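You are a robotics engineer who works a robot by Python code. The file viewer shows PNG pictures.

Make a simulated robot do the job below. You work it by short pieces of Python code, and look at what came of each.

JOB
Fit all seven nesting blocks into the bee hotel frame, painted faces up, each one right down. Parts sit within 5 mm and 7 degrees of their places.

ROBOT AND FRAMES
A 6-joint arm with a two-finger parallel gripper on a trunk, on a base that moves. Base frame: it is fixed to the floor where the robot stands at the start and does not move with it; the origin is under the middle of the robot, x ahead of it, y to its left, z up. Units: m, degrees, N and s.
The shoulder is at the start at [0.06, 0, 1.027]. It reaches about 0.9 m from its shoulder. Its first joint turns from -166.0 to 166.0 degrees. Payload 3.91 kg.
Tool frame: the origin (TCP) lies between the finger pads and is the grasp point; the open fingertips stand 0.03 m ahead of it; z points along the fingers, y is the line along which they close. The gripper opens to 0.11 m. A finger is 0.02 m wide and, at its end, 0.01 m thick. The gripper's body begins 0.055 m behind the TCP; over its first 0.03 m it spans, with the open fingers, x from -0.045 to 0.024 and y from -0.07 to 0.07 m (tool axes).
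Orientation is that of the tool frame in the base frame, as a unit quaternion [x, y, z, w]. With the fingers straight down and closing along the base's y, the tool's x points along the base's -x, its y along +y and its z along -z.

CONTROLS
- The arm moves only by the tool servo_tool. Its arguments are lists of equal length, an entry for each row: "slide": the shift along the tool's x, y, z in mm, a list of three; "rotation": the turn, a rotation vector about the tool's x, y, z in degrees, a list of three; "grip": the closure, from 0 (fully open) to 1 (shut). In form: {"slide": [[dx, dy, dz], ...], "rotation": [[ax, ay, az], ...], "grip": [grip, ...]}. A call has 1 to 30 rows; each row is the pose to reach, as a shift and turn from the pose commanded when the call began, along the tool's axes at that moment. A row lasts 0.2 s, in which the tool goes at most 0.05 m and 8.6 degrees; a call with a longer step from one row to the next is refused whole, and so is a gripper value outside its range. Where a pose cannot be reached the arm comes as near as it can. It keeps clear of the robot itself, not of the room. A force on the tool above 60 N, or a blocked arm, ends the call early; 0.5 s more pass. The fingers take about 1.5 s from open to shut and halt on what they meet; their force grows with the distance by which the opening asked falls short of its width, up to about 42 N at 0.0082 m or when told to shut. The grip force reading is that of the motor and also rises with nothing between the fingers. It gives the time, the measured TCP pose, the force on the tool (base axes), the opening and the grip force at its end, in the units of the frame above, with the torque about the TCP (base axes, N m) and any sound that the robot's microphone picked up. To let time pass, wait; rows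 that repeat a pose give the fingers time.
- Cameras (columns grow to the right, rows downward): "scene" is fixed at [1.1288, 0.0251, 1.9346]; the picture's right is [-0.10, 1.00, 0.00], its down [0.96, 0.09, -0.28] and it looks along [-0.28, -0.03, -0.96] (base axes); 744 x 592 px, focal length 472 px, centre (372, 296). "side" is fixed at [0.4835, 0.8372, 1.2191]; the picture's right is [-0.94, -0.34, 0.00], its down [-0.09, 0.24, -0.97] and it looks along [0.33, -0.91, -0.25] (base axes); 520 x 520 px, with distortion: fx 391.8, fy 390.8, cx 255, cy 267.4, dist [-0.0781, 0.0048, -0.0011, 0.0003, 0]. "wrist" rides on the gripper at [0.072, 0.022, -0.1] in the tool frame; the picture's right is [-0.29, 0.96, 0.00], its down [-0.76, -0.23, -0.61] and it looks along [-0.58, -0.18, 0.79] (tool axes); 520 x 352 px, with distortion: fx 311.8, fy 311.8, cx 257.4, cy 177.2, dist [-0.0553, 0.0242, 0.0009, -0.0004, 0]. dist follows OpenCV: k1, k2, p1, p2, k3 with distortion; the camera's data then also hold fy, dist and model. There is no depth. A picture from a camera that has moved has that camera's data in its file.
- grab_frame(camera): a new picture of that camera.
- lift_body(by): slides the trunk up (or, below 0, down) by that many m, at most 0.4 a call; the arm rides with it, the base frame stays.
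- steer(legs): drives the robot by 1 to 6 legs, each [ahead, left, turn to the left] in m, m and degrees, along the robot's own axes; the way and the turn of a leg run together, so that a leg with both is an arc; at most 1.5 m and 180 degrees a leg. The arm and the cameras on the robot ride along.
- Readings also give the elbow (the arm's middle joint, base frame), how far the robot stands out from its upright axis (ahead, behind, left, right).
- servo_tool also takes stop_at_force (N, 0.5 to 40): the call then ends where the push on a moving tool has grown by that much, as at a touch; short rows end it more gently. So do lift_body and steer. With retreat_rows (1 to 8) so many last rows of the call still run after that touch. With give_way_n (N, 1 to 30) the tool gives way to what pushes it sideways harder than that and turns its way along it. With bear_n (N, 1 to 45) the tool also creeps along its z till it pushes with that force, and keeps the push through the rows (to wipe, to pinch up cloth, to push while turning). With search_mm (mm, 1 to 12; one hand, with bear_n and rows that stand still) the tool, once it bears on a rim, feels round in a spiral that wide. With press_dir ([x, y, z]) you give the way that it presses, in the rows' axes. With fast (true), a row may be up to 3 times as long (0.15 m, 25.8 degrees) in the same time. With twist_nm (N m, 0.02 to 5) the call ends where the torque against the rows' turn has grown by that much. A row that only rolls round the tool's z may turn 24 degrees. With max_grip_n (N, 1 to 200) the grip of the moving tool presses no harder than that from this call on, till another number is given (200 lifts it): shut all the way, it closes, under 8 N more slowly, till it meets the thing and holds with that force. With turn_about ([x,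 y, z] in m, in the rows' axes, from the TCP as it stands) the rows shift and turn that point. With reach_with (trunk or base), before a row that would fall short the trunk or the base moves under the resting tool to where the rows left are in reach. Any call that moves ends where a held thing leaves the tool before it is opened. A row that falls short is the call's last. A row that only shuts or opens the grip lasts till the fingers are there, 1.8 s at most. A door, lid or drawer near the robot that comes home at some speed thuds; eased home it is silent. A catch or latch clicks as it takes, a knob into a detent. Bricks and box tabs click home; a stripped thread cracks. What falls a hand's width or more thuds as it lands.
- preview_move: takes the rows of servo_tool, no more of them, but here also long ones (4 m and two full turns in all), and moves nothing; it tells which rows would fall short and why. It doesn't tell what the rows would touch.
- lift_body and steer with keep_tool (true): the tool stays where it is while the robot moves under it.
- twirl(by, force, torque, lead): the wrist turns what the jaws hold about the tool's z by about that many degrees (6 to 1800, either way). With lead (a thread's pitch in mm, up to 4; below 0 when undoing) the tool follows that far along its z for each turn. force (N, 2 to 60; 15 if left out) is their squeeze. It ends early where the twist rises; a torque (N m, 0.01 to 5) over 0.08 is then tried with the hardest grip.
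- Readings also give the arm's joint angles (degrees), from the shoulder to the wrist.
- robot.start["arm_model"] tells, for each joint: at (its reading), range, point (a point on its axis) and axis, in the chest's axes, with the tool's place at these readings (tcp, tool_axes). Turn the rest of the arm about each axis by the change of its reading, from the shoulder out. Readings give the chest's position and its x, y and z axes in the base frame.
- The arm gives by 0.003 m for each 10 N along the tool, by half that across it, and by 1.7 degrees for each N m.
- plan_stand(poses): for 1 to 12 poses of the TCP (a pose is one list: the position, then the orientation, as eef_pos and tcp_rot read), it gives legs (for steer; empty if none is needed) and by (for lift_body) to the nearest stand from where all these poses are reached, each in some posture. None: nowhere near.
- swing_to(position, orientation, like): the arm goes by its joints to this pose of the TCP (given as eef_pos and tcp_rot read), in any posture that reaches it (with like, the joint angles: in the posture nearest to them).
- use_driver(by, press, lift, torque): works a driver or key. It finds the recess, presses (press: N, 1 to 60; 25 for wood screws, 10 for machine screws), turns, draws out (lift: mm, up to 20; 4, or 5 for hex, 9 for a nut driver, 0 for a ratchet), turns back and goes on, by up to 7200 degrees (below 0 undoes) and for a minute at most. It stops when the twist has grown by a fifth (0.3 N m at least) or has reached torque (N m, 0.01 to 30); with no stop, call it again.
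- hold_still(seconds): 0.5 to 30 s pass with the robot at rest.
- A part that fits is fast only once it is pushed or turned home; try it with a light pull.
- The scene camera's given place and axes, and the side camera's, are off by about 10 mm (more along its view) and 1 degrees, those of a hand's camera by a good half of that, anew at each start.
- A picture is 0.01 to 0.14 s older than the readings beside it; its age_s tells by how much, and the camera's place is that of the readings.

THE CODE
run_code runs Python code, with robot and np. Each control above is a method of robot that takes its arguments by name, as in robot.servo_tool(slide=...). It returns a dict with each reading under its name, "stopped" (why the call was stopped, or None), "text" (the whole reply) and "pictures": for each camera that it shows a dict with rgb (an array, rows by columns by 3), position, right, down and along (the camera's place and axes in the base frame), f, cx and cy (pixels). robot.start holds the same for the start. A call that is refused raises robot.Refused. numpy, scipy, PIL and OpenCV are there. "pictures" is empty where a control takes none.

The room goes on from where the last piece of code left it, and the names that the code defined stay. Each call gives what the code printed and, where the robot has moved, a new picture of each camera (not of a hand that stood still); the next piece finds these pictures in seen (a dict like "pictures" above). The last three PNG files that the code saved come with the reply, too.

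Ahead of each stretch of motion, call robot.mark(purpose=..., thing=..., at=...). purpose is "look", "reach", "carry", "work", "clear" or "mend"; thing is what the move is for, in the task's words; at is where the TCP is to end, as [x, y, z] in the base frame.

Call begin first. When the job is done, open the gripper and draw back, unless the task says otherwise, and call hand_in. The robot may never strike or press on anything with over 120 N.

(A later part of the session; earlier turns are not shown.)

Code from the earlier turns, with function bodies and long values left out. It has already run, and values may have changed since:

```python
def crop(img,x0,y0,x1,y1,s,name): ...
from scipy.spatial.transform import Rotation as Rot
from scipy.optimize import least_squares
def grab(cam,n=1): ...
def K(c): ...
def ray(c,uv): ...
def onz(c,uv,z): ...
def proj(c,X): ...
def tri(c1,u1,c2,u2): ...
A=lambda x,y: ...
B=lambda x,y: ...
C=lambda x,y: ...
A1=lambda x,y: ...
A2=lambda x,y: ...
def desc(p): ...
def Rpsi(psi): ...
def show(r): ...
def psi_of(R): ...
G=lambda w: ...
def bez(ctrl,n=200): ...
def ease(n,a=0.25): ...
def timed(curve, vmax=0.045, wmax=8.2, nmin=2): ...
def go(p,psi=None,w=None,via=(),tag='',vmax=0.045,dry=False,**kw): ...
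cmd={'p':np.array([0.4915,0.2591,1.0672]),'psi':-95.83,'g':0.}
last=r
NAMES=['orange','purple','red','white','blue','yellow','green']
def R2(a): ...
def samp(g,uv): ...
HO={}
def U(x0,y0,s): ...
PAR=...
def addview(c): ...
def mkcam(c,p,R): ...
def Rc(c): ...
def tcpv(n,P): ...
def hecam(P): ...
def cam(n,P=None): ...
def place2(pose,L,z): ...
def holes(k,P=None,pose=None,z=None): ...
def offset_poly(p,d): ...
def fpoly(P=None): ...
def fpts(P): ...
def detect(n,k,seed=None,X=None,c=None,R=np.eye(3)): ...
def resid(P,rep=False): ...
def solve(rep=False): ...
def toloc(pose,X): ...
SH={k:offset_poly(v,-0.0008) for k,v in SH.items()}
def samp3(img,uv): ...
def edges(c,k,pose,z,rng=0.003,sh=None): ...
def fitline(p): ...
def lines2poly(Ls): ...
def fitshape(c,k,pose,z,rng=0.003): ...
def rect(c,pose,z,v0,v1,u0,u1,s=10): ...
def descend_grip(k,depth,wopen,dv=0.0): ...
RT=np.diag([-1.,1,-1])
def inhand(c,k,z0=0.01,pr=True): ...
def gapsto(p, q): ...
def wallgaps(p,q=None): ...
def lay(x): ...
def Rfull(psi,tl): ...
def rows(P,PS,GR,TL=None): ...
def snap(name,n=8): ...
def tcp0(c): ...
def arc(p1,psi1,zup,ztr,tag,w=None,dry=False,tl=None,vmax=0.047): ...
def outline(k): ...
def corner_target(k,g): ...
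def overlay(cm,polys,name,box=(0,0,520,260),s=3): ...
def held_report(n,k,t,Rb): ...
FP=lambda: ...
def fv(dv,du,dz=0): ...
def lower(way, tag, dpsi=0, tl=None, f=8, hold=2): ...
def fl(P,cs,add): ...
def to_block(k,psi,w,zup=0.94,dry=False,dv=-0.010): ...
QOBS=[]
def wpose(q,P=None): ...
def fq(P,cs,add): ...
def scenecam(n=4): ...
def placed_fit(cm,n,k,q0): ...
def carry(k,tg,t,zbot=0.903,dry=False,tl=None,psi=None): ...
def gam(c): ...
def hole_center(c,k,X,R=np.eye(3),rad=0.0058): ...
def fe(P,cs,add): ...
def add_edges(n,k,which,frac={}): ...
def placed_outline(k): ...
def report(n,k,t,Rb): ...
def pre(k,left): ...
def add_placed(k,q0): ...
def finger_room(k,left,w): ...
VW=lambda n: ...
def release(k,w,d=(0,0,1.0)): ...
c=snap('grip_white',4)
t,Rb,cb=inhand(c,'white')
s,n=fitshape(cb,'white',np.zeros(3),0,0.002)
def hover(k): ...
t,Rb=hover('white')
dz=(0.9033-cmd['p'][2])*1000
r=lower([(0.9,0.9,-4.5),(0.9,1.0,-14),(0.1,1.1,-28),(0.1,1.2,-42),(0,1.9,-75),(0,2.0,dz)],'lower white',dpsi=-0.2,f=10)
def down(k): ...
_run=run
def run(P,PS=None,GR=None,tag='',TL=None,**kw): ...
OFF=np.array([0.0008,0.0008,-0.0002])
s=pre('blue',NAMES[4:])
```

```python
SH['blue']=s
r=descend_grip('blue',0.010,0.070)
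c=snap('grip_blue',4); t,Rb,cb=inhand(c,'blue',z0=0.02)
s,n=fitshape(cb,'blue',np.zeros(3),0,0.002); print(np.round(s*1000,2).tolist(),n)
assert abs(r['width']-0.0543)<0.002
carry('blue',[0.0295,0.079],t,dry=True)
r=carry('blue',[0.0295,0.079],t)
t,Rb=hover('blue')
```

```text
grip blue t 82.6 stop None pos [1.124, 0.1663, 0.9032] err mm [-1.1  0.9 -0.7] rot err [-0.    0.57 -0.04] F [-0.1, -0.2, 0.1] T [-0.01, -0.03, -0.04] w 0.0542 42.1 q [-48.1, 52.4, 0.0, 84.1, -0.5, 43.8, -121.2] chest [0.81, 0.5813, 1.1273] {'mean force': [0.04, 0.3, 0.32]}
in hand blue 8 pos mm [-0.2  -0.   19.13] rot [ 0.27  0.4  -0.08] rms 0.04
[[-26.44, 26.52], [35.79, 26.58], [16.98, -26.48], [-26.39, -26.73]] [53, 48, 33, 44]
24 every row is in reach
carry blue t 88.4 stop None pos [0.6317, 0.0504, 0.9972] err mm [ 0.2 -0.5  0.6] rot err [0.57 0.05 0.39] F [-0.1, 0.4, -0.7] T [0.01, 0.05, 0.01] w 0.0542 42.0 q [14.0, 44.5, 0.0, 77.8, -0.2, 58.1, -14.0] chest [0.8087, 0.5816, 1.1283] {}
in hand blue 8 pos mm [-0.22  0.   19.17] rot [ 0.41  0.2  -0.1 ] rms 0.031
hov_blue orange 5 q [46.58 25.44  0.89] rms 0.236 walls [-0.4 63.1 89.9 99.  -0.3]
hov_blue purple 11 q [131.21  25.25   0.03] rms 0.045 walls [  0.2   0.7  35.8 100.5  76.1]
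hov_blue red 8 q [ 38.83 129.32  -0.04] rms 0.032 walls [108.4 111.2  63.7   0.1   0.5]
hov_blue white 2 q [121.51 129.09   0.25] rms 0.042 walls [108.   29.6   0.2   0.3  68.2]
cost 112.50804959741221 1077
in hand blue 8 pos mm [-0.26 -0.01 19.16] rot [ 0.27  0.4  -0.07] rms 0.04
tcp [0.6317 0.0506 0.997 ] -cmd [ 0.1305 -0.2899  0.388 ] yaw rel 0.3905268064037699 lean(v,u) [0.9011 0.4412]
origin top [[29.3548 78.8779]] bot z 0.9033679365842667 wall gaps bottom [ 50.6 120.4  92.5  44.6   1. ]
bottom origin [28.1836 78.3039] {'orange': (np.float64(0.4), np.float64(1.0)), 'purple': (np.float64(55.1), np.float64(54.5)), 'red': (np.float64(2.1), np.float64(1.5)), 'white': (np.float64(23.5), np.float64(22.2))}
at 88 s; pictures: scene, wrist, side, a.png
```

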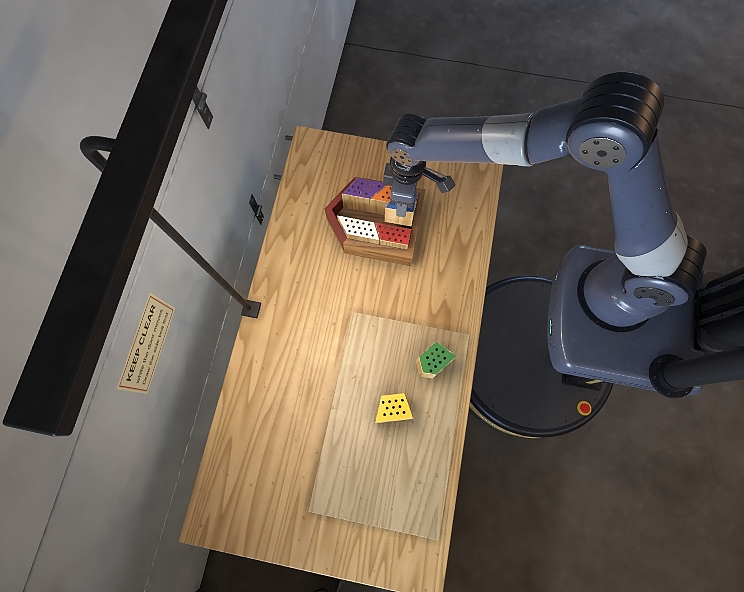

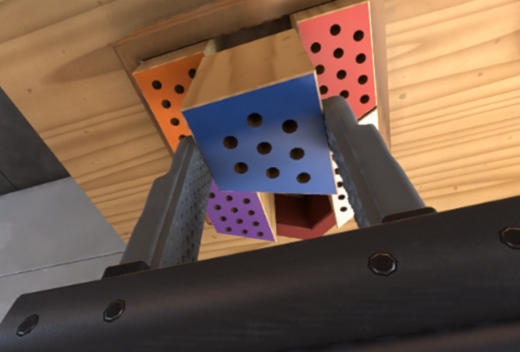

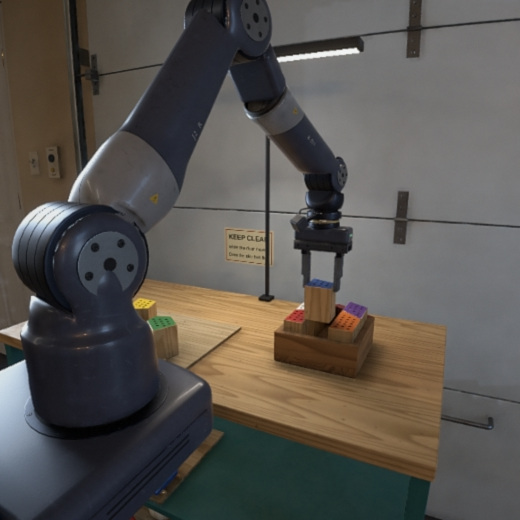

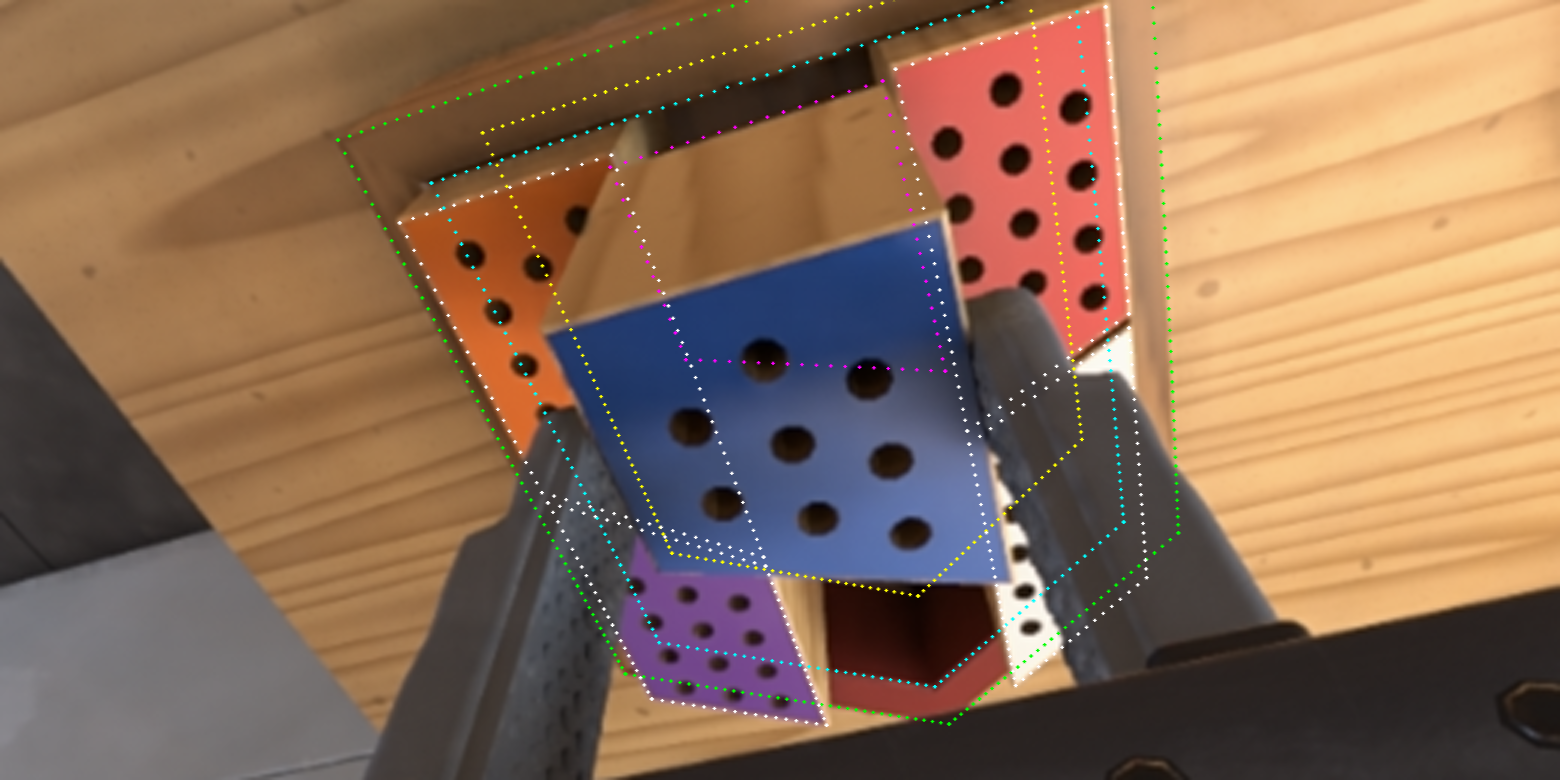

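```python
QOBS=[o for o in QOBS if (o[0],o[1])!=('hov_blue','orange')]
dz=(0.9258-cmd['p'][2])*1000
r=lower([(-0.7,0.35,-4.5),(-0.9,0.35,-38),(-2.1,0.35,dz)],'lower blue',dpsi=-0.39,tl=[-0.15,-0.55,0],f=8)
down('blue')
```

```text
lower blue t 92.0 stop None pos [0.6325, 0.0538, 0.9273] err mm [0.4 0.9 1.5] rot err [ 0.24  0.11 -0.03] F [-0.1, -0.4, -0.8] T [0.0, -0.01, 0.02] w 0.0542 41.5 q [14.2, 51.4, 0.0, 80.2, 0.1, 48.1, -13.6] chest [0.8087, 0.5815, 1.1283] {'mean force': [0.08, 0.09, -0.92]}
in hand blue 8 pos mm [-0.26 -0.   19.16] rot [ 0.42  0.27 -0.1 ] rms 0.038
top z 0.9081429220387389
down_blue orange 5 q [46.44 24.98  0.15] rms 0.205 walls [ -0.3  62.3  90.6 100.3  -0.1]
down_blue red 5 q [ 38.49 129.79   0.02] rms 0.151 walls [108.8 111.7  63.7  -0.3   0.1]
cost 108.24366180085927 1093
in hand blue 8 pos mm [-0.29 -0.01 19.31] rot [ 0.27  0.39 -0.05] rms 0.039
tcp [0.6322 0.053  0.9262] -cmd [0.0477 0.105  0.4129] yaw rel -0.40964635992853005 lean(v,u) [0.0764 0.2824]
origin top [[27.2183 79.1083]] bot z 0.8324031161394967 wall gaps bottom [ 51.  121.7  93.   44.2  -0.1]
bottom origin [27.1185 78.7414] {'orange': (np.float64(0.8), np.float64(1.2)), 'purple': (np.float64(56.3), np.float64(56.5)), 'red': (np.float64(1.8), np.float64(1.5)), 'white': (np.float64(24.0), np.float64(23.8))}
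top z 0.9069021447292429 others [0.8947]
at 92 s; pictures: scene, wrist, side
```

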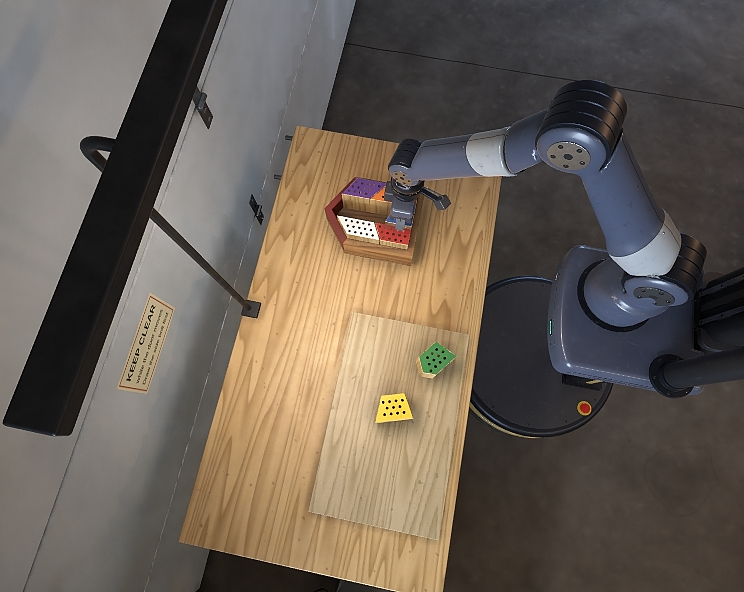

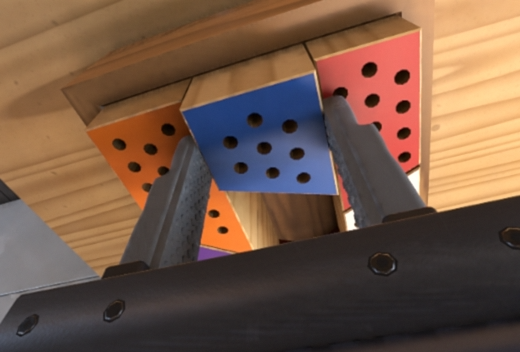

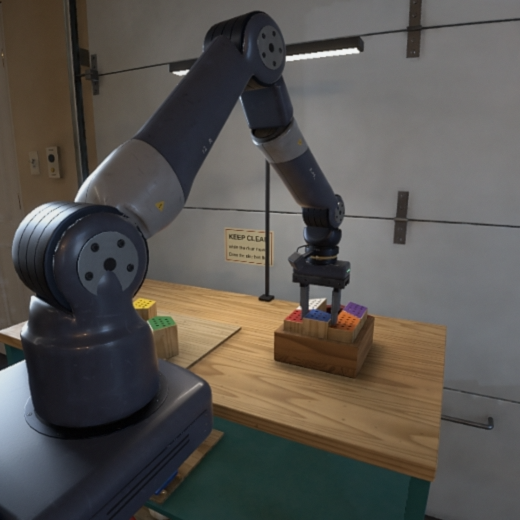

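```python
release('blue',0.068,(0,0,0))
def settled(k):
    c=snap('rel_'+k); p,R=tcpv('down_'+k,PAR)
    t1,Rb1,_=inhand(c,k,z0=p[2]-PAR['zs'][0]); top,bot=report('down_'+k,k,t1,Rb1); print('top z',top[:,2],'others',PAR['zs'])
    crop(gam(c),0,0,520,260,3,'a.png')
settled('blue')
```

```text
release blue t 93.1 stop None pos [0.6323, 0.0539, 0.927] err mm [0.2 1.  1.2] rot err [ 0.4   0.1  -0.03] F [0.4, -0.1, -0.4] T [-0.01, 0.03, 0.02] w 0.0683 0.0 q [14.2, 51.5, 0.0, 80.2, 0.1, 48.1, -13.6] chest [0.8087, 0.5816, 1.1283] {'mean force': [-0.32, -0.23, -0.54]}
in hand blue 8 pos mm [-0.83 -0.26 31.02] rot [ 0.02  0.38 -0.07] rms 0.023
tcp [0.6322 0.053  0.9262] -cmd [0.0477 0.105  0.4129] yaw rel -0.3918832538398931 lean(v,u) [0.0638 0.0328]
origin top [[27.8186 78.8582]] bot z 0.8206954830268146 wall gaps bottom [ 51.1 121.2  92.5  44.1   0.5]
bottom origin [27.7352 78.8159] {'orange': (np.float64(0.9), np.float64(1.0)), 'purple': (np.float64(55.9), np.float64(55.8)), 'red': (np.float64(1.8), np.float64(1.7)), 'white': (np.float64(23.5), np.float64(23.4))}
top z [0.8952 0.8951 0.8952 0.8952] others [0.8947]
at 93 s; pictures: scene, wrist, side, a.png
```

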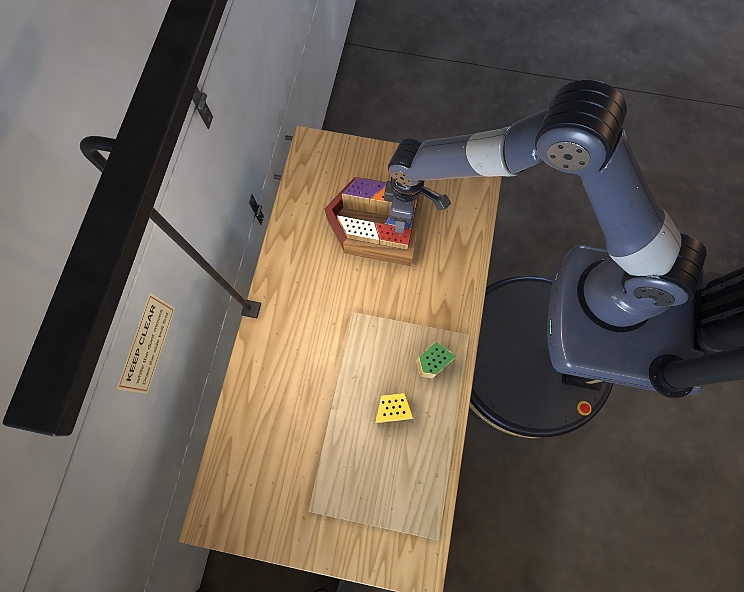

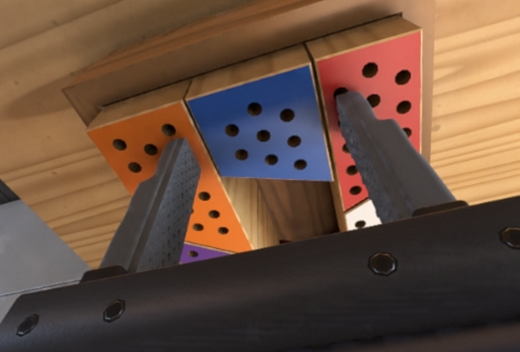

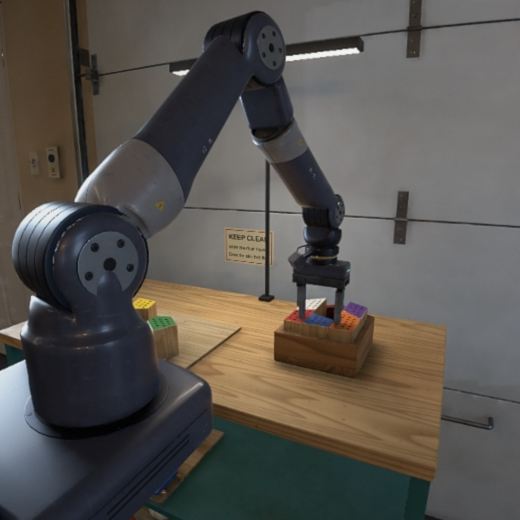

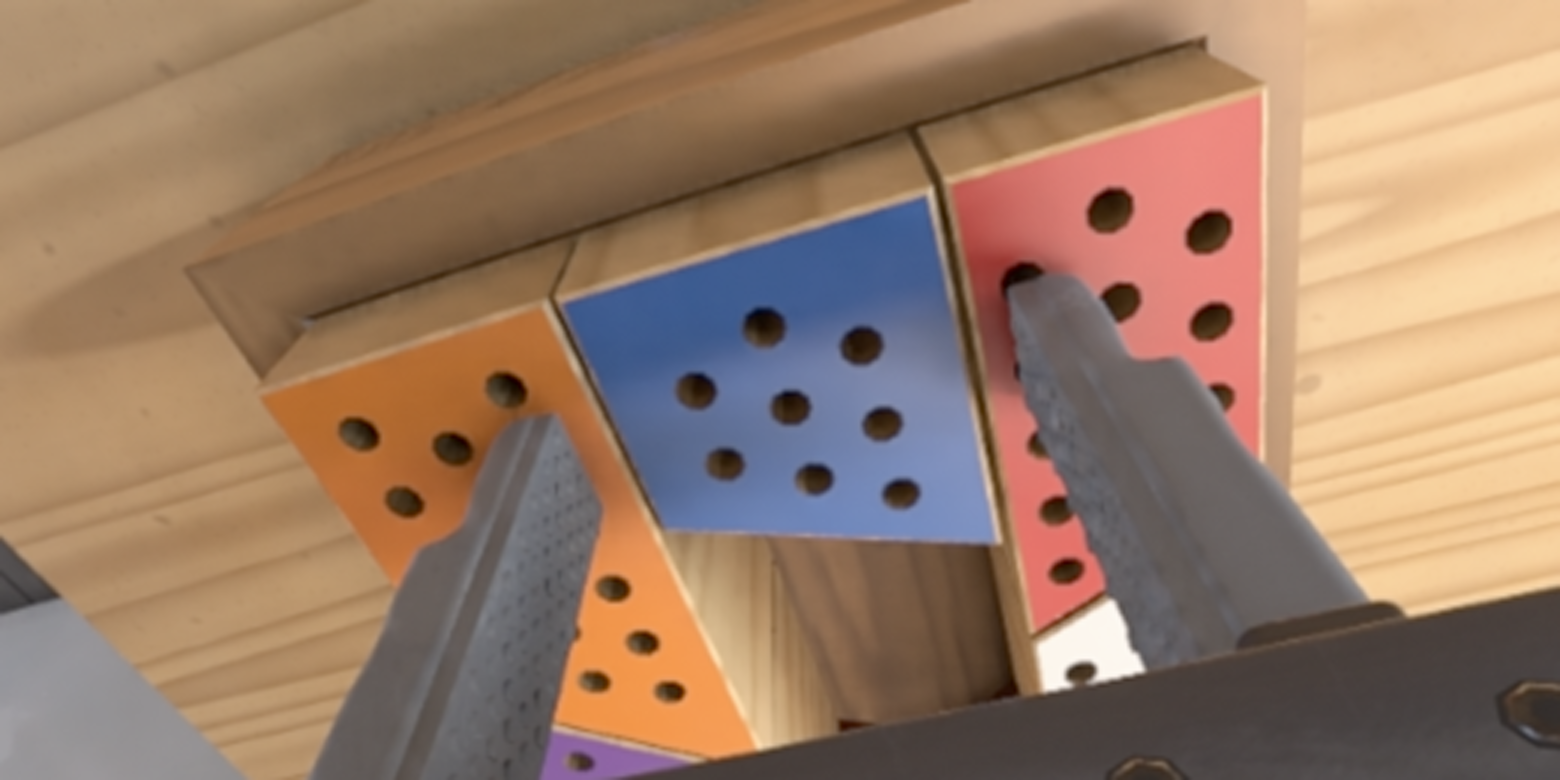

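```python
import io,contextlib
b=io.StringIO()
with contextlib.redirect_stdout(b): to_block('yellow',102.0,0.074,zup=0.945,dry=True)
print(b.getvalue()); assert 'every row is in reach' in b.getvalue()
to_block('yellow',102.0,0.074,zup=0.945)
add_placed('blue',[.0278,.0788,0])
s=pre('yellow',NAMES[5:])
finger_room('yellow',NAMES[5:],0.070)
```

```text
26 every row is in reach

to yellow t 99.4 stop None pos [1.0786, 0.0596, 0.9585] err mm [-0.3  1.8 -1.7] rot err [0.14 0.18 0.34] F [-0.1, 0.3, 0.5] T [-0.01, 0.03, -0.01] w 0.0744 0.0 q [-36.7, 52.9, 0.0, 69.8, -0.1, 57.7, -161.4] chest [0.8095, 0.5808, 1.1268] {}
scene orange 16 q [46.78 25.08  0.06] rms 0.039 walls [ -0.1  61.9  90.2 100.2   0.3]
scene purple 11 q [131.38  25.1   -0.14] rms 0.094 walls [ -0.    0.4  35.8 100.6  76.2]
scene red 13 q [ 39.13 129.12  -0.21] rms 0.092 walls [108.  110.8  63.6   0.1   0.7]
scene white 15 q [121.75 128.86  -0.05] rms 0.051 walls [107.9  29.2   0.4   0.5  68.6]
scene blue 8 q [27.73 78.65 -0.74] rms 0.067 walls [ 50.8 121.2  92.6  44.1   0.3]
yellow 11; green 0; cost 110.87654099939257 1137
fr [  0.5563   0.0881 -96.0759]
b_yellow [  1.0777   0.0684 101.8817]
v_pre_yellow [-0.0004 -0.0001  0.     -0.      0.0002 -0.0001]
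ztop [0.8836]
tcp-cmd [-0.3341  1.4217 -1.2418]
[[-23.1, 26.9], [27.1, 26.8], [38.6, -26.7], [-42.3, -26.9]] [41, 46, 72, 48]
finger room {'green': 64}
finger room {'green': 116}
at 99 s; pictures: scene, wrist, side
```

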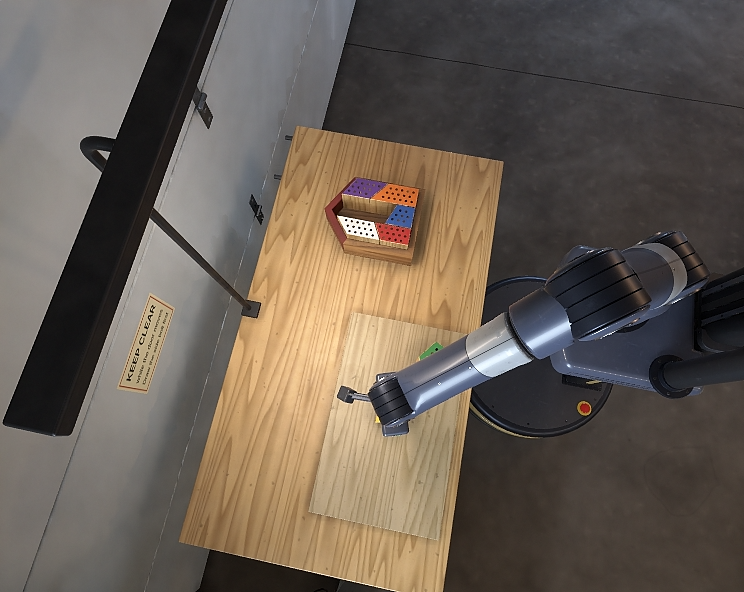

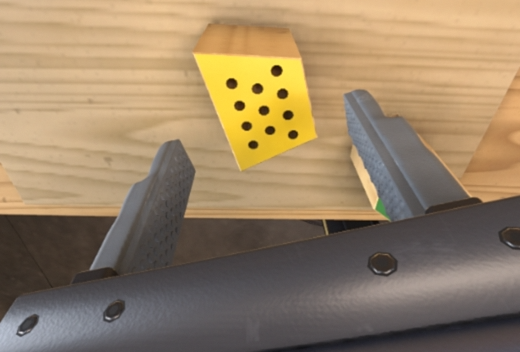

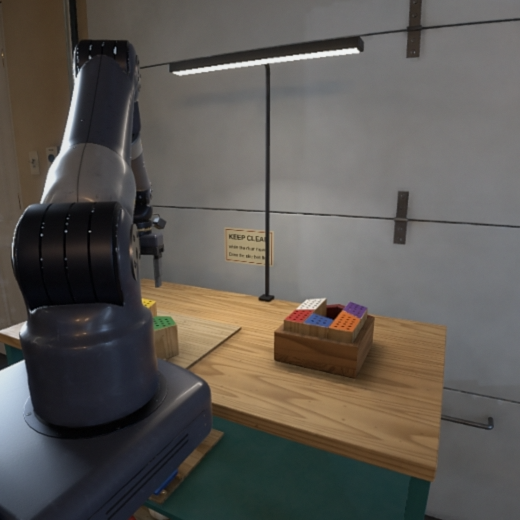

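```python
SH['yellow']=s
sg,m=fitshape(cam('pre_white'),'green',PAR['b_green'],PAR['ztop'][0],0.0025); print(np.round(sg*1000,1).tolist(),m); SH['green']=sg
gt=corner_target('green',0.); print('green at roof',gt)
for v in (88.5,89,90,91): print(v,gapsto(outline('yellow')+[v/1000,.079],placed_outline('blue'))*1000,gapsto(outline('yellow')+[v/1000,.079],outline('green')+gt)*1000)
r=descend_grip('yellow',0.010,0.070)
c=snap('grip_yellow',4); t,Rb,cb=inhand(c,'yellow',z0=0.02)
s,n=fitshape(cb,'yellow',np.zeros(3),0,0.002); print(np.round(s*1000,2).tolist(),n)
assert abs(r['width']-0.0543)<0.002
b=io.StringIO()
with contextlib.redirect_stdout(b): carry('yellow',[0.0915,0.079],t,dry=True,tl=[0,-0.3,0])
print(b.getvalue()); assert 'every row is in reach' in b.getvalue()
r=carry('yellow',[0.0915,0.079],t,tl=[0,-0.3,0])
t,Rb=hover('yellow')
```

```text
[[-31.6, -26.7], [-43.4, 26.6], [18.5, 26.8], [36.5, 3.8], [19.8, -26.8]] [30, 49, 19, 26, 42]
green at roof [0.1632 0.0796]
88.5 -0.3257544545100053 2.821986493544598
89 0.14537342739551007 2.3331774981794595
90 1.0876291912065408 1.3563909465152484
91 2.0298849550175717 0.38018005563154467
grip yellow t 101.4 stop None pos [1.0769, 0.0697, 0.9029] err mm [-0.   2.1 -0.9] rot err [ 0.45  0.37 -0.02] F [0.4, -0.3, -0.8] T [0.01, -0.02, 0.0] w 0.0548 42.2 q [-37.0, 57.7, 0.0, 72.2, -0.1, 50.6, -160.6] chest [0.8095, 0.5808, 1.1268] {'mean force': [-0.27, 0.15, 0.12]}
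in hand yellow 11 pos mm [ 0.43 -0.02 19.83] rot [ 0.31  0.6  -0.08] rms 0.06
[[-23.1, 26.94], [26.95, 27.05], [38.59, -26.79], [-42.22, -26.83]] [41, 45, 71, 48]
28 every row is in reach

carry yellow t 107.5 stop None pos [0.6249, -0.0112, 0.9989] err mm [-0.1  0.2  1.6] rot err [0.32 0.29 0.16] F [0.2, 0.8, -1.4] T [0.01, 0.01, -0.01] w 0.0548 41.7 q [12.6, 52.3, 0.0, 62.7, -0.3, 64.8, -12.3] chest [0.8085, 0.5799, 1.128] {}
in hand yellow 11 pos mm [ 0.39 -0.02 19.95] rot [ 0.21  0.49 -0.09] rms 0.045
hov_yellow orange 4 q [45.57 25.77 -0.08] rms 0.033 walls [ 0.7 63.2 90.8 99.5 -1. ]
hov_yellow white 6 q [120.39 130.09   0.04] rms 0.027 walls [109.2  31.    0.6  -0.7  67.2]
cost 117.9450355943581 1163
in hand yellow 11 pos mm [ 0.38 -0.02 19.93] rot [ 0.32  0.59 -0.07] rms 0.06
tcp [ 0.6242 -0.0121  0.9982] -cmd [-0.8139 -0.715   0.889 ] yaw rel 0.16376836561960317 lean(v,u) [0.5165 0.6464]
origin top [[92.1198 77.8881]] bot z 0.9037948030154107 wall gaps bottom [49.3 44.8 50.8 45.9 48.3]
bottom origin [91.4481 77.0478] {'orange': (np.float64(-0.9), np.float64(-0.1)), 'purple': (np.float64(-0.1), np.float64(0.7)), 'red': (np.float64(3.6), np.float64(2.8)), 'white': (np.float64(3.5), np.float64(2.7)), 'blue': (np.float64(3.1), np.float64(3.5))}
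at 107 s; pictures: scene, wrist, side, a.png
```

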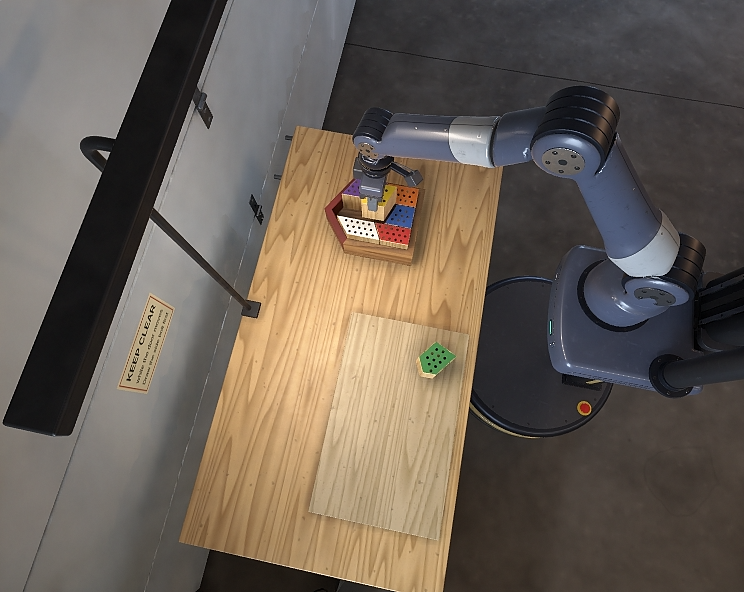

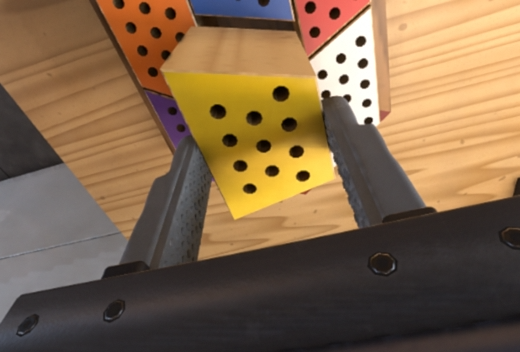

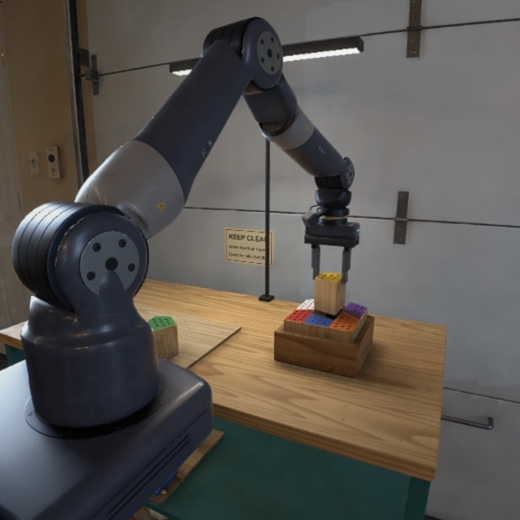

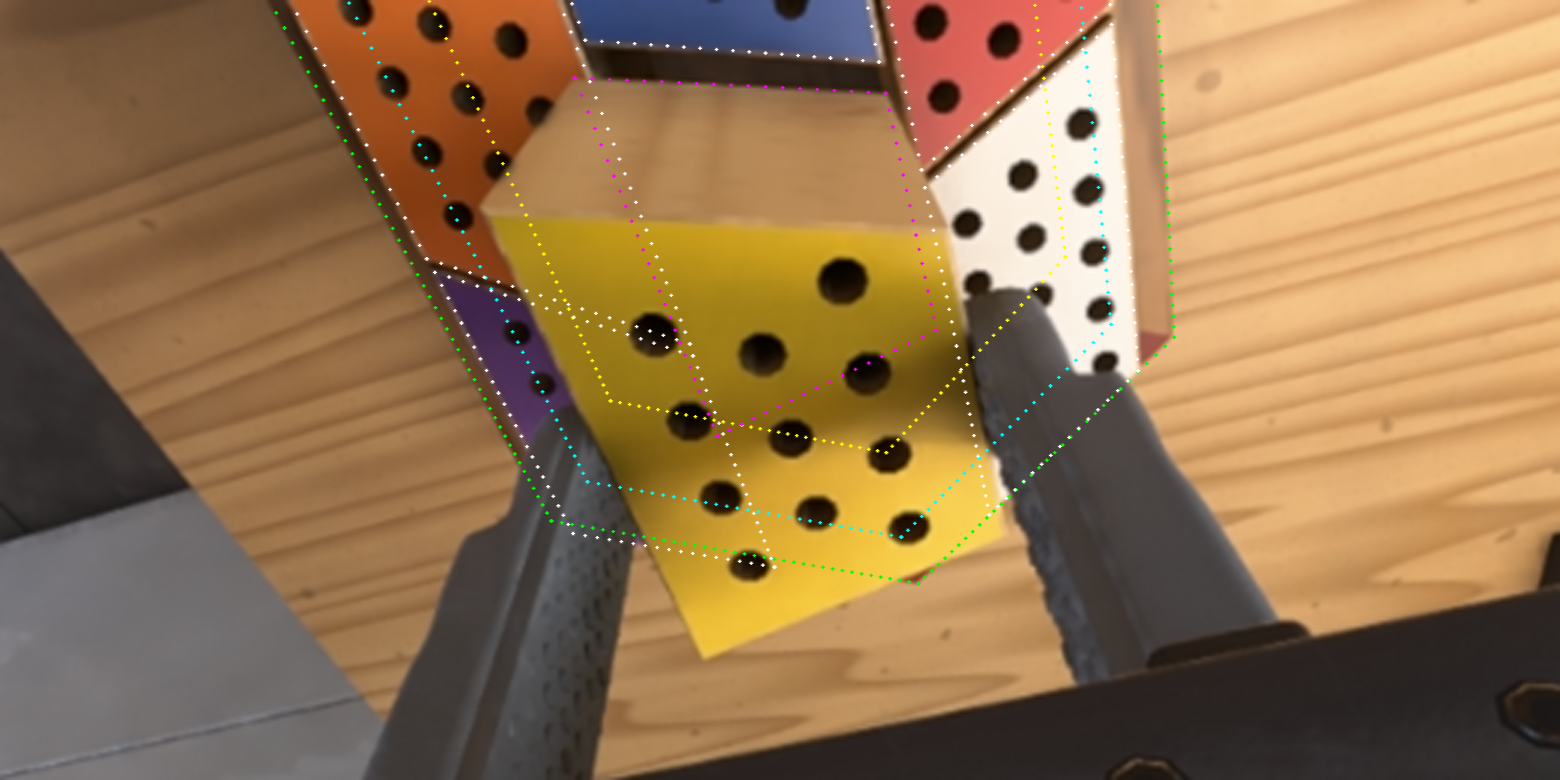

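```python
dz=(0.9254-cmd['p'][2])*1000
r=lower([(-1.2,1.35,-3.5),(-1.4,1.3,-35),(-2.9,1.3,dz)],'lower yellow',dpsi=-0.1,tl=[-0.35,-0.65,0],f=8)
down('yellow')
```

```text
lower yellow t 111.7 stop None pos [0.6265, -0.0085, 0.9261] err mm [-0.1  0.2  0.7] rot err [0.13 0.55 0.33] F [-0.3, -1.9, -1.2] T [-0.03, 0.02, 0.02] w 0.0548 41.6 q [12.5, 58.2, 0.0, 65.8, -0.1, 55.4, -12.4] chest [0.8084, 0.5798, 1.128] {'mean force': [-0.29, -0.38, -1.16]}
in hand yellow 10 pos mm [ 0.34 -0.03 20.06] rot [ 0.2   0.49 -0.09] rms 0.049
top z 0.9060405012235628
down_yellow orange 12 q [46.9  25.28 -0.13] rms 0.261 walls [ 0.2 61.7 90.1 99.9  0.3]
down_yellow purple 4 q [131.48  25.35   0.04] rms 0.019 walls [  0.3   0.4  35.5 100.3  76.3]
down_yellow red 4 q [ 38.96 129.46  -0.03] rms 0.055 walls [108.5 111.1  63.4  -0.1   0.6]
down_yellow white 3 q [121.82 129.43  -0.09] rms 0.019 walls [108.4  29.4  -0.1  -0.1  68.7]
down_yellow blue 2 q [27.56 79.31  0.17] rms 0.004 walls [ 51.7 121.4  92.3  43.6   0.5]
cost 135.65488701871598 1219
in hand yellow 11 pos mm [ 0.32 -0.04 19.94] rot [ 0.32  0.59 -0.08] rms 0.06
tcp [ 0.6265 -0.0082  0.9258] -cmd [-0.1147  0.4375  0.4117] yaw rel 0.23340078722038982 lean(v,u) [0.0285 0.5588]
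origin top [[88.1512 79.8083]] bot z 0.8313720074643055 wall gaps bottom [51.3 48.8 52.2 43.9 45. ]
bottom origin [88.1141 79.0819] {'orange': (np.float64(1.1), np.float64(1.8)), 'purple': (np.float64(1.9), np.float64(2.7)), 'red': (np.float64(1.6), np.float64(0.8)), 'white': (np.float64(1.5), np.float64(0.8)), 'blue': (np.float64(0.2), np.float64(-0.0))}
top z 0.9058684547383059 others [0.8947]
at 112 s; pictures: scene, wrist, side
```

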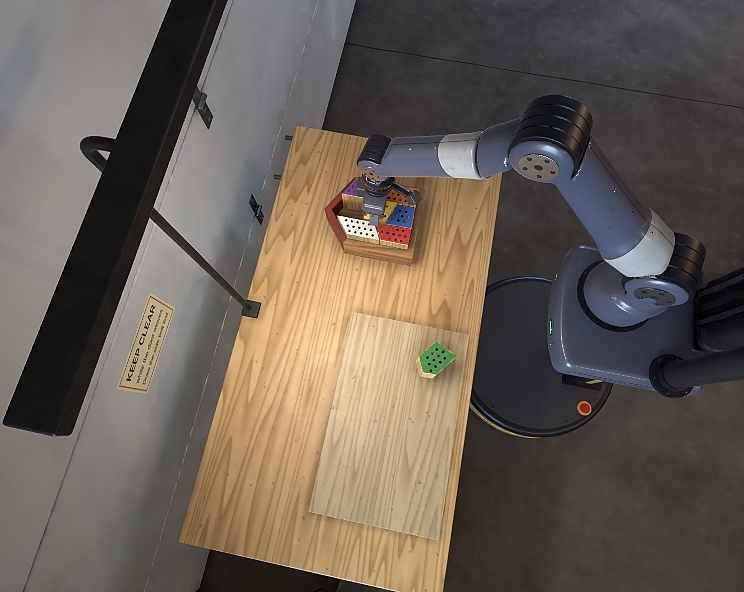

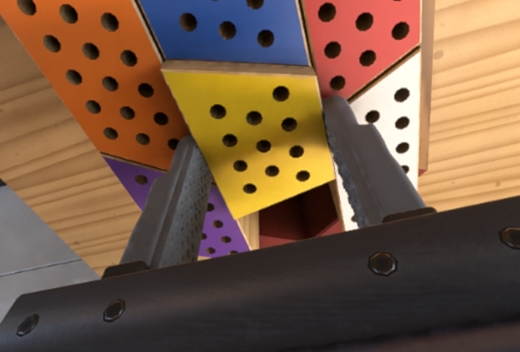

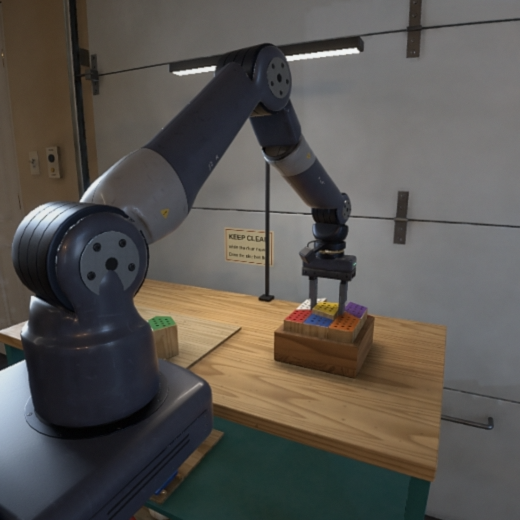

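```python
release('yellow',0.068,(0,0,0))
def settled(k):
    c=snap('rel_'+k); p,R=tcpv('down_'+k,PAR)
    t1,Rb1,_=inhand(c,k,z0=p[2]-PAR['zs'][0]); top,bot=report('down_'+k,k,t1,Rb1); print('top z',top[:,2],'others',PAR['zs'])
    crop(gam(c),0,0,520,260,3,'a.png'); return top[:,2].mean()-PAR['zs'][0],toloc(PAR['fr'],[R@t1+p])[0]
e,qy=settled('yellow'); assert abs(e)<0.0015
to_block('green',-43.5,0.072,zup=0.945)
add_placed('yellow',[*qy,0])
s=pre('green',NAMES[6:])
```

```text
release yellow t 112.4 stop None pos [0.6266, -0.0076, 0.9259] err mm [0.  1.1 0.5] rot err [0.27 0.06 0.18] F [0.5, -0.1, 1.5] T [0.0, 0.03, -0.01] w 0.0682 0.1 q [12.6, 58.3, 0.0, 65.6, 0.5, 55.7, -12.8] chest [0.8085, 0.58, 1.1281] {'mean force': [-0.42, -0.19, -0.08]}
in hand yellow 11 pos mm [ 0.19 -0.88 31.02] rot [ 0.2   0.36 -0.15] rms 0.036
tcp [ 0.6265 -0.0082  0.9258] -cmd [-0.1147  0.4375  0.4117] yaw rel 0.30584043923559534 lean(v,u) [-0.1933  0.4426]
origin top [[88.3931 78.9149]] bot z 0.8203017737795978 wall gaps bottom [50.5 47.9 52.3 44.6 45.5]
bottom origin [88.6444 78.3396] {'orange': (np.float64(0.3), np.float64(0.8)), 'purple': (np.float64(1.2), np.float64(1.8)), 'red': (np.float64(2.3), np.float64(1.7)), 'white': (np.float64(2.2), np.float64(1.6)), 'blue': (np.float64(0.9), np.float64(0.5))}
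top z [0.8945 0.8947 0.8951 0.8949] others [0.8947]
to green t 115.0 stop None pos [0.9592, 0.1566, 0.9601] err mm [-0.2  1.3 -0.1] rot err [0.23 0.28 0.07] F [-1.4, -0.5, -0.1] T [0.0, 0.02, 0.0] w 0.0722 0.1 q [-29.1, 37.2, 0.0, 100.9, -0.1, 42.2, -23.2] chest [0.8091, 0.5815, 1.1279] {}
scene orange 16 q [46.73 25.19  0.02] rms 0.053 walls [  0.   62.   90.2 100.1   0.2]
scene purple 11 q [131.35  25.2   -0.16] rms 0.095 walls [  0.1   0.5  35.7 100.5  76.1]
scene red 13 q [ 39.03 129.33  -0.25] rms 0.115 walls [108.2 110.9  63.5  -0.1   0.6]
scene white 15 q [121.66 129.02  -0.05] rms 0.054 walls [108.   29.3   0.3   0.4  68.5]
scene blue 8 q [27.43 79.15  0.27] rms 0.069 walls [ 51.5 121.4  92.5  43.8   0.3]
scene yellow 11 q [88.25 79.86  0.16] rms 0.057 walls [52.1 49.  51.6 43.1 45.1]
green 11; cost 137.9283223960682 1269
fr [  0.5563   0.088  -96.0707]
b_green [  0.9674   0.1492 -43.5862]
v_pre_green [ 0.0002 -0.      0.0002 -0.     -0.0002 -0.0001]
ztop [0.8834]
tcp-cmd [0.2974 1.1548 0.0858]
[[-32.0, -26.6], [-43.3, 26.7], [18.4, 26.7], [36.5, 4.0], [19.9, -26.5]] [45, 52, 20, 25, 42]
at 115 s; pictures: scene, wrist, side, a.png
```

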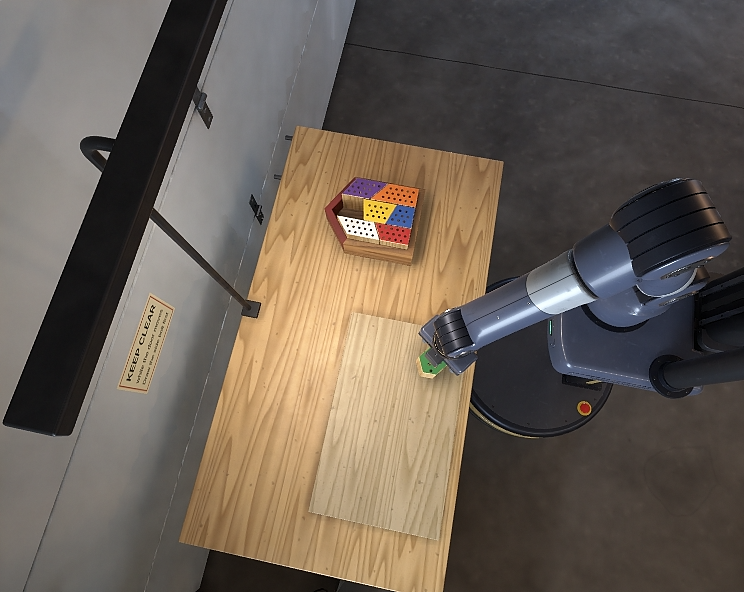

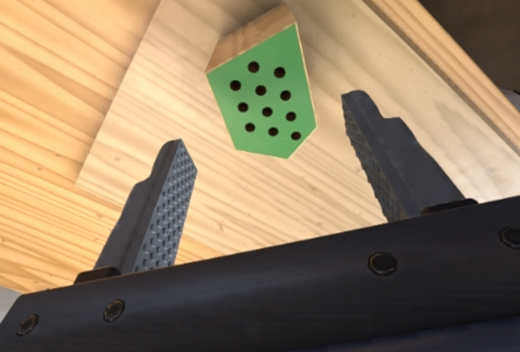

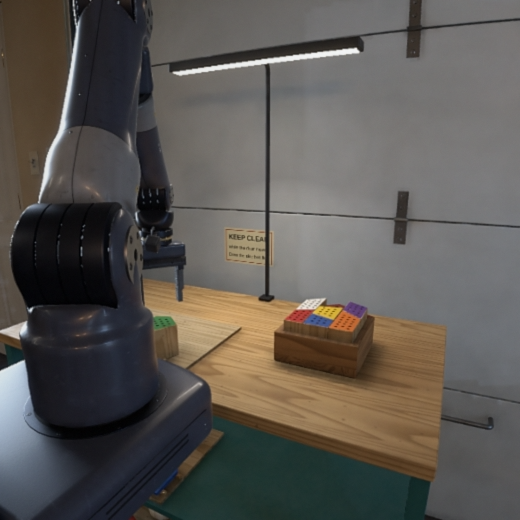

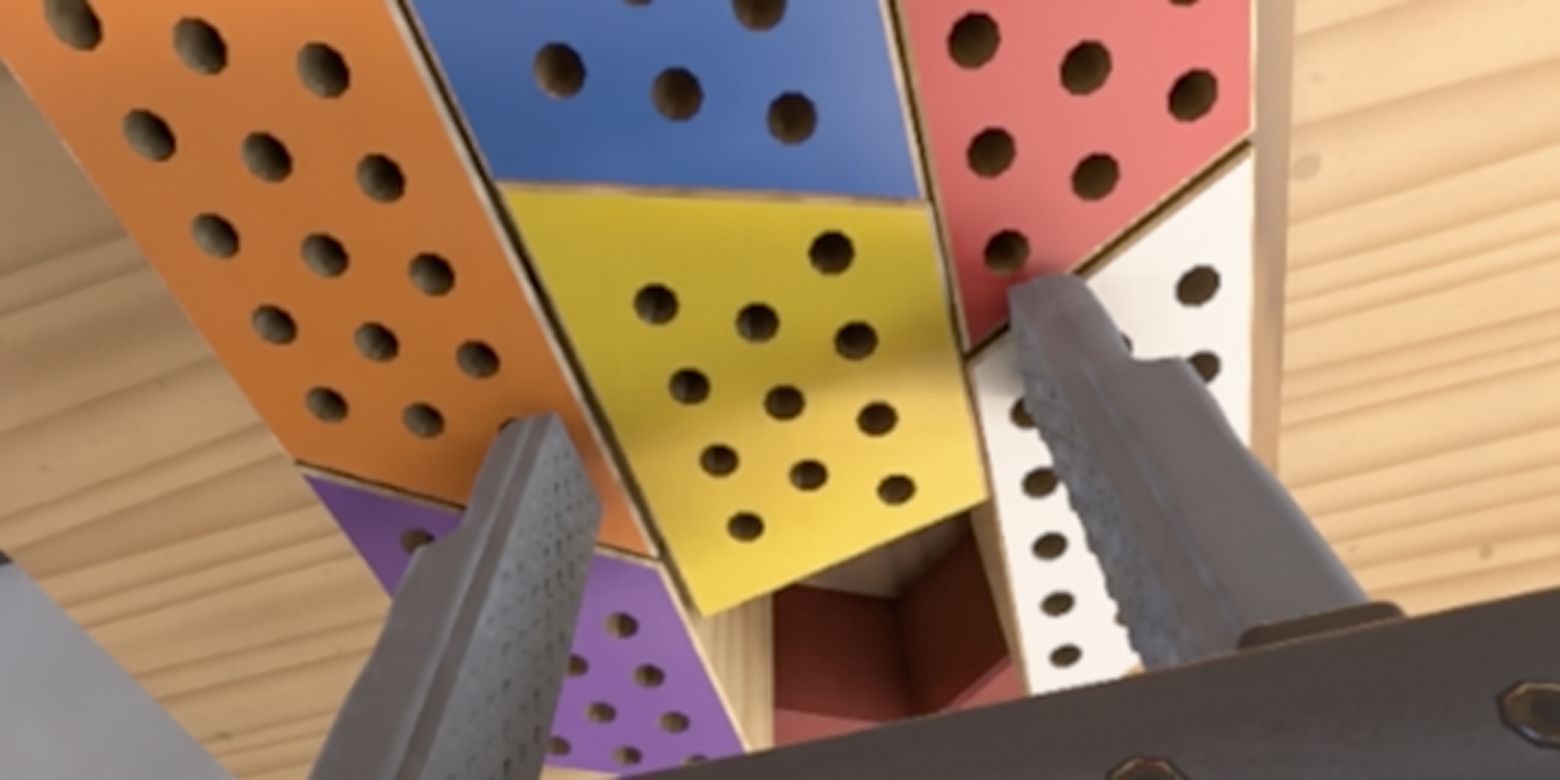

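```python
SH['green']=s
X0={'green':-0.005}
def inhand(c,k,z0=0.01,pr=True):
    h=hecam(PAR); h['avg']=c['avg']; h['rgb']=c['rgb']
    L=np.c_[HO[k]*PAR['lat'],np.zeros(len(HO[k]))]; x=np.array([X0.get(k,0),0,z0,0,0,0.])
    f=lambda x:(Rot.from_rotvec(x[3:]).as_matrix()@RT)
    for it in range(2):
        I,uv=detect('w',k,X=L@f(x).T+x[:3],c=h,R=f(x))
        s=least_squares(lambda x:(proj(h,L[I]@f(x).T+x[:3])-uv).ravel(),x,x_scale='jac'); x=s.x
    if pr: print('in hand',k,len(I),'pos mm',np.round(x[:3]*1000,2),'rot',np.round(np.degrees(x[3:]),2),'rms',round(np.sqrt(np.mean(s.fun**2)),3))
    return x[:3],f(x),mkcam(h,f(x).T@(h['position']-x[:3]),f(x).T@h['R'])
for v in (161,161.5,162):
    o=outline('green')+[v/1000,.0792]; print(v,np.round(wallgaps(o)*1000,1),{j:round(gapsto(o,placed_outline(j))*1000,1) for j in('yellow','purple','white')})
r=descend_grip('green',0.010,0.070,dv=-0.005)
c=snap('grip_green',4); t,Rb,cb=inhand(c,'green',z0=0.02)
s,n=fitshape(cb,'green',np.zeros(3),0,0.002); print(np.round(s*1000,2).tolist(),n)
assert abs(r['width']-0.0543)<0.002
b=io.StringIO()
with contextlib.redirect_stdout(b): carry('green',[0.1625,0.0792],t,dry=True,tl=[-0.1,-0.4,0])
print(b.getvalue()); assert 'every row is in reach' in b.getvalue()
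r=carry('green',[0.1625,0.0792],t,tl=[-0.1,-0.4,0])
t,Rb=hover('green')
```

```text
161 [ 51.9   1.8   1.9  43.9 116.8] {'yellow': np.float64(0.5), 'purple': np.float64(2.0), 'white': np.float64(1.5)}
161.5 [ 51.9   1.4   1.5  43.9 117.3] {'yellow': np.float64(1.0), 'purple': np.float64(2.0), 'white': np.float64(1.5)}
162 [ 51.9   1.    1.1  43.9 117.8] {'yellow': np.float64(1.5), 'purple': np.float64(2.0), 'white': np.float64(1.5)}
grip green t 118.0 stop None pos [0.9623, 0.1527, 0.9026] err mm [-0.7  0.9 -1. ] rot err [0.38 0.34 0.05] F [-1.1, 0.9, 0.2] T [0.02, 0.02, 0.02] w 0.0543 42.1 q [-29.3, 45.6, 0.0, 100.1, -0.2, 34.7, -22.9] chest [0.8091, 0.5814, 1.1279] {'mean force': [-0.08, -0.05, 0.03]}
in hand green 11 pos mm [-6.12 -0.05 19.71] rot [ 0.11 -0.36  0.03] rms 0.036
[[-31.98, -26.75], [-43.34, 26.51], [18.48, 26.62], [36.58, 3.89], [19.81, -26.52]] [45, 33, 20, 25, 30]
13 every row is in reach

carry green t 121.7 stop None pos [0.62, -0.0767, 0.9984] err mm [ 1.6 -1.1  1.2] rot err [0.17 0.15 0.07] F [0.9, 0.5, -0.9] T [0.0, 0.03, 0.01] w 0.0543 42.0 q [11.1, 62.2, 0.0, 43.7, 0.0, 73.8, -10.9] chest [0.8073, 0.5799, 1.1271] {}
in hand green 11 pos mm [-6.13 -0.07 19.73] rot [-0.09 -0.11  0.05] rms 0.063
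hov_green purple 10 q [131.98  24.    -0.  ] rms 0.163 walls [ -1.   -0.7  35.9 101.7  76.8]
hov_green white 3 q [122.38 128.78  -0.06] rms 0.077 walls [107.8  28.6  -0.1   0.6  69.2]
cost 142.5249957432025 1301
in hand green 11 pos mm [-6.1  -0.04 19.78] rot [ 0.11 -0.36  0.03] rms 0.036
tcp [ 0.6202 -0.0758  0.9969] -cmd [ 1.8356 -0.2571 -0.3265] yaw rel 0.03545160179936602 lean(v,u) [-0.612   0.1947]
origin top [[162.3386  80.848 ]] bot z 0.9026330381244089 wall gaps bottom [ 53.3   0.7  -0.6  42.5 119. ]
bottom origin [163.1339  80.5947] {'orange': (np.float64(19.0), np.float64(18.2)), 'purple': (np.float64(3.5), np.float64(3.7)), 'red': (np.float64(30.6), np.float64(29.8)), 'white': (np.float64(0.1), np.float64(-0.2)), 'blue': (np.float64(53.8), np.float64(53.1)), 'yellow': (np.float64(2.9), np.float64(2.2))}
at 122 s; pictures: scene, wrist, side, a.png
```

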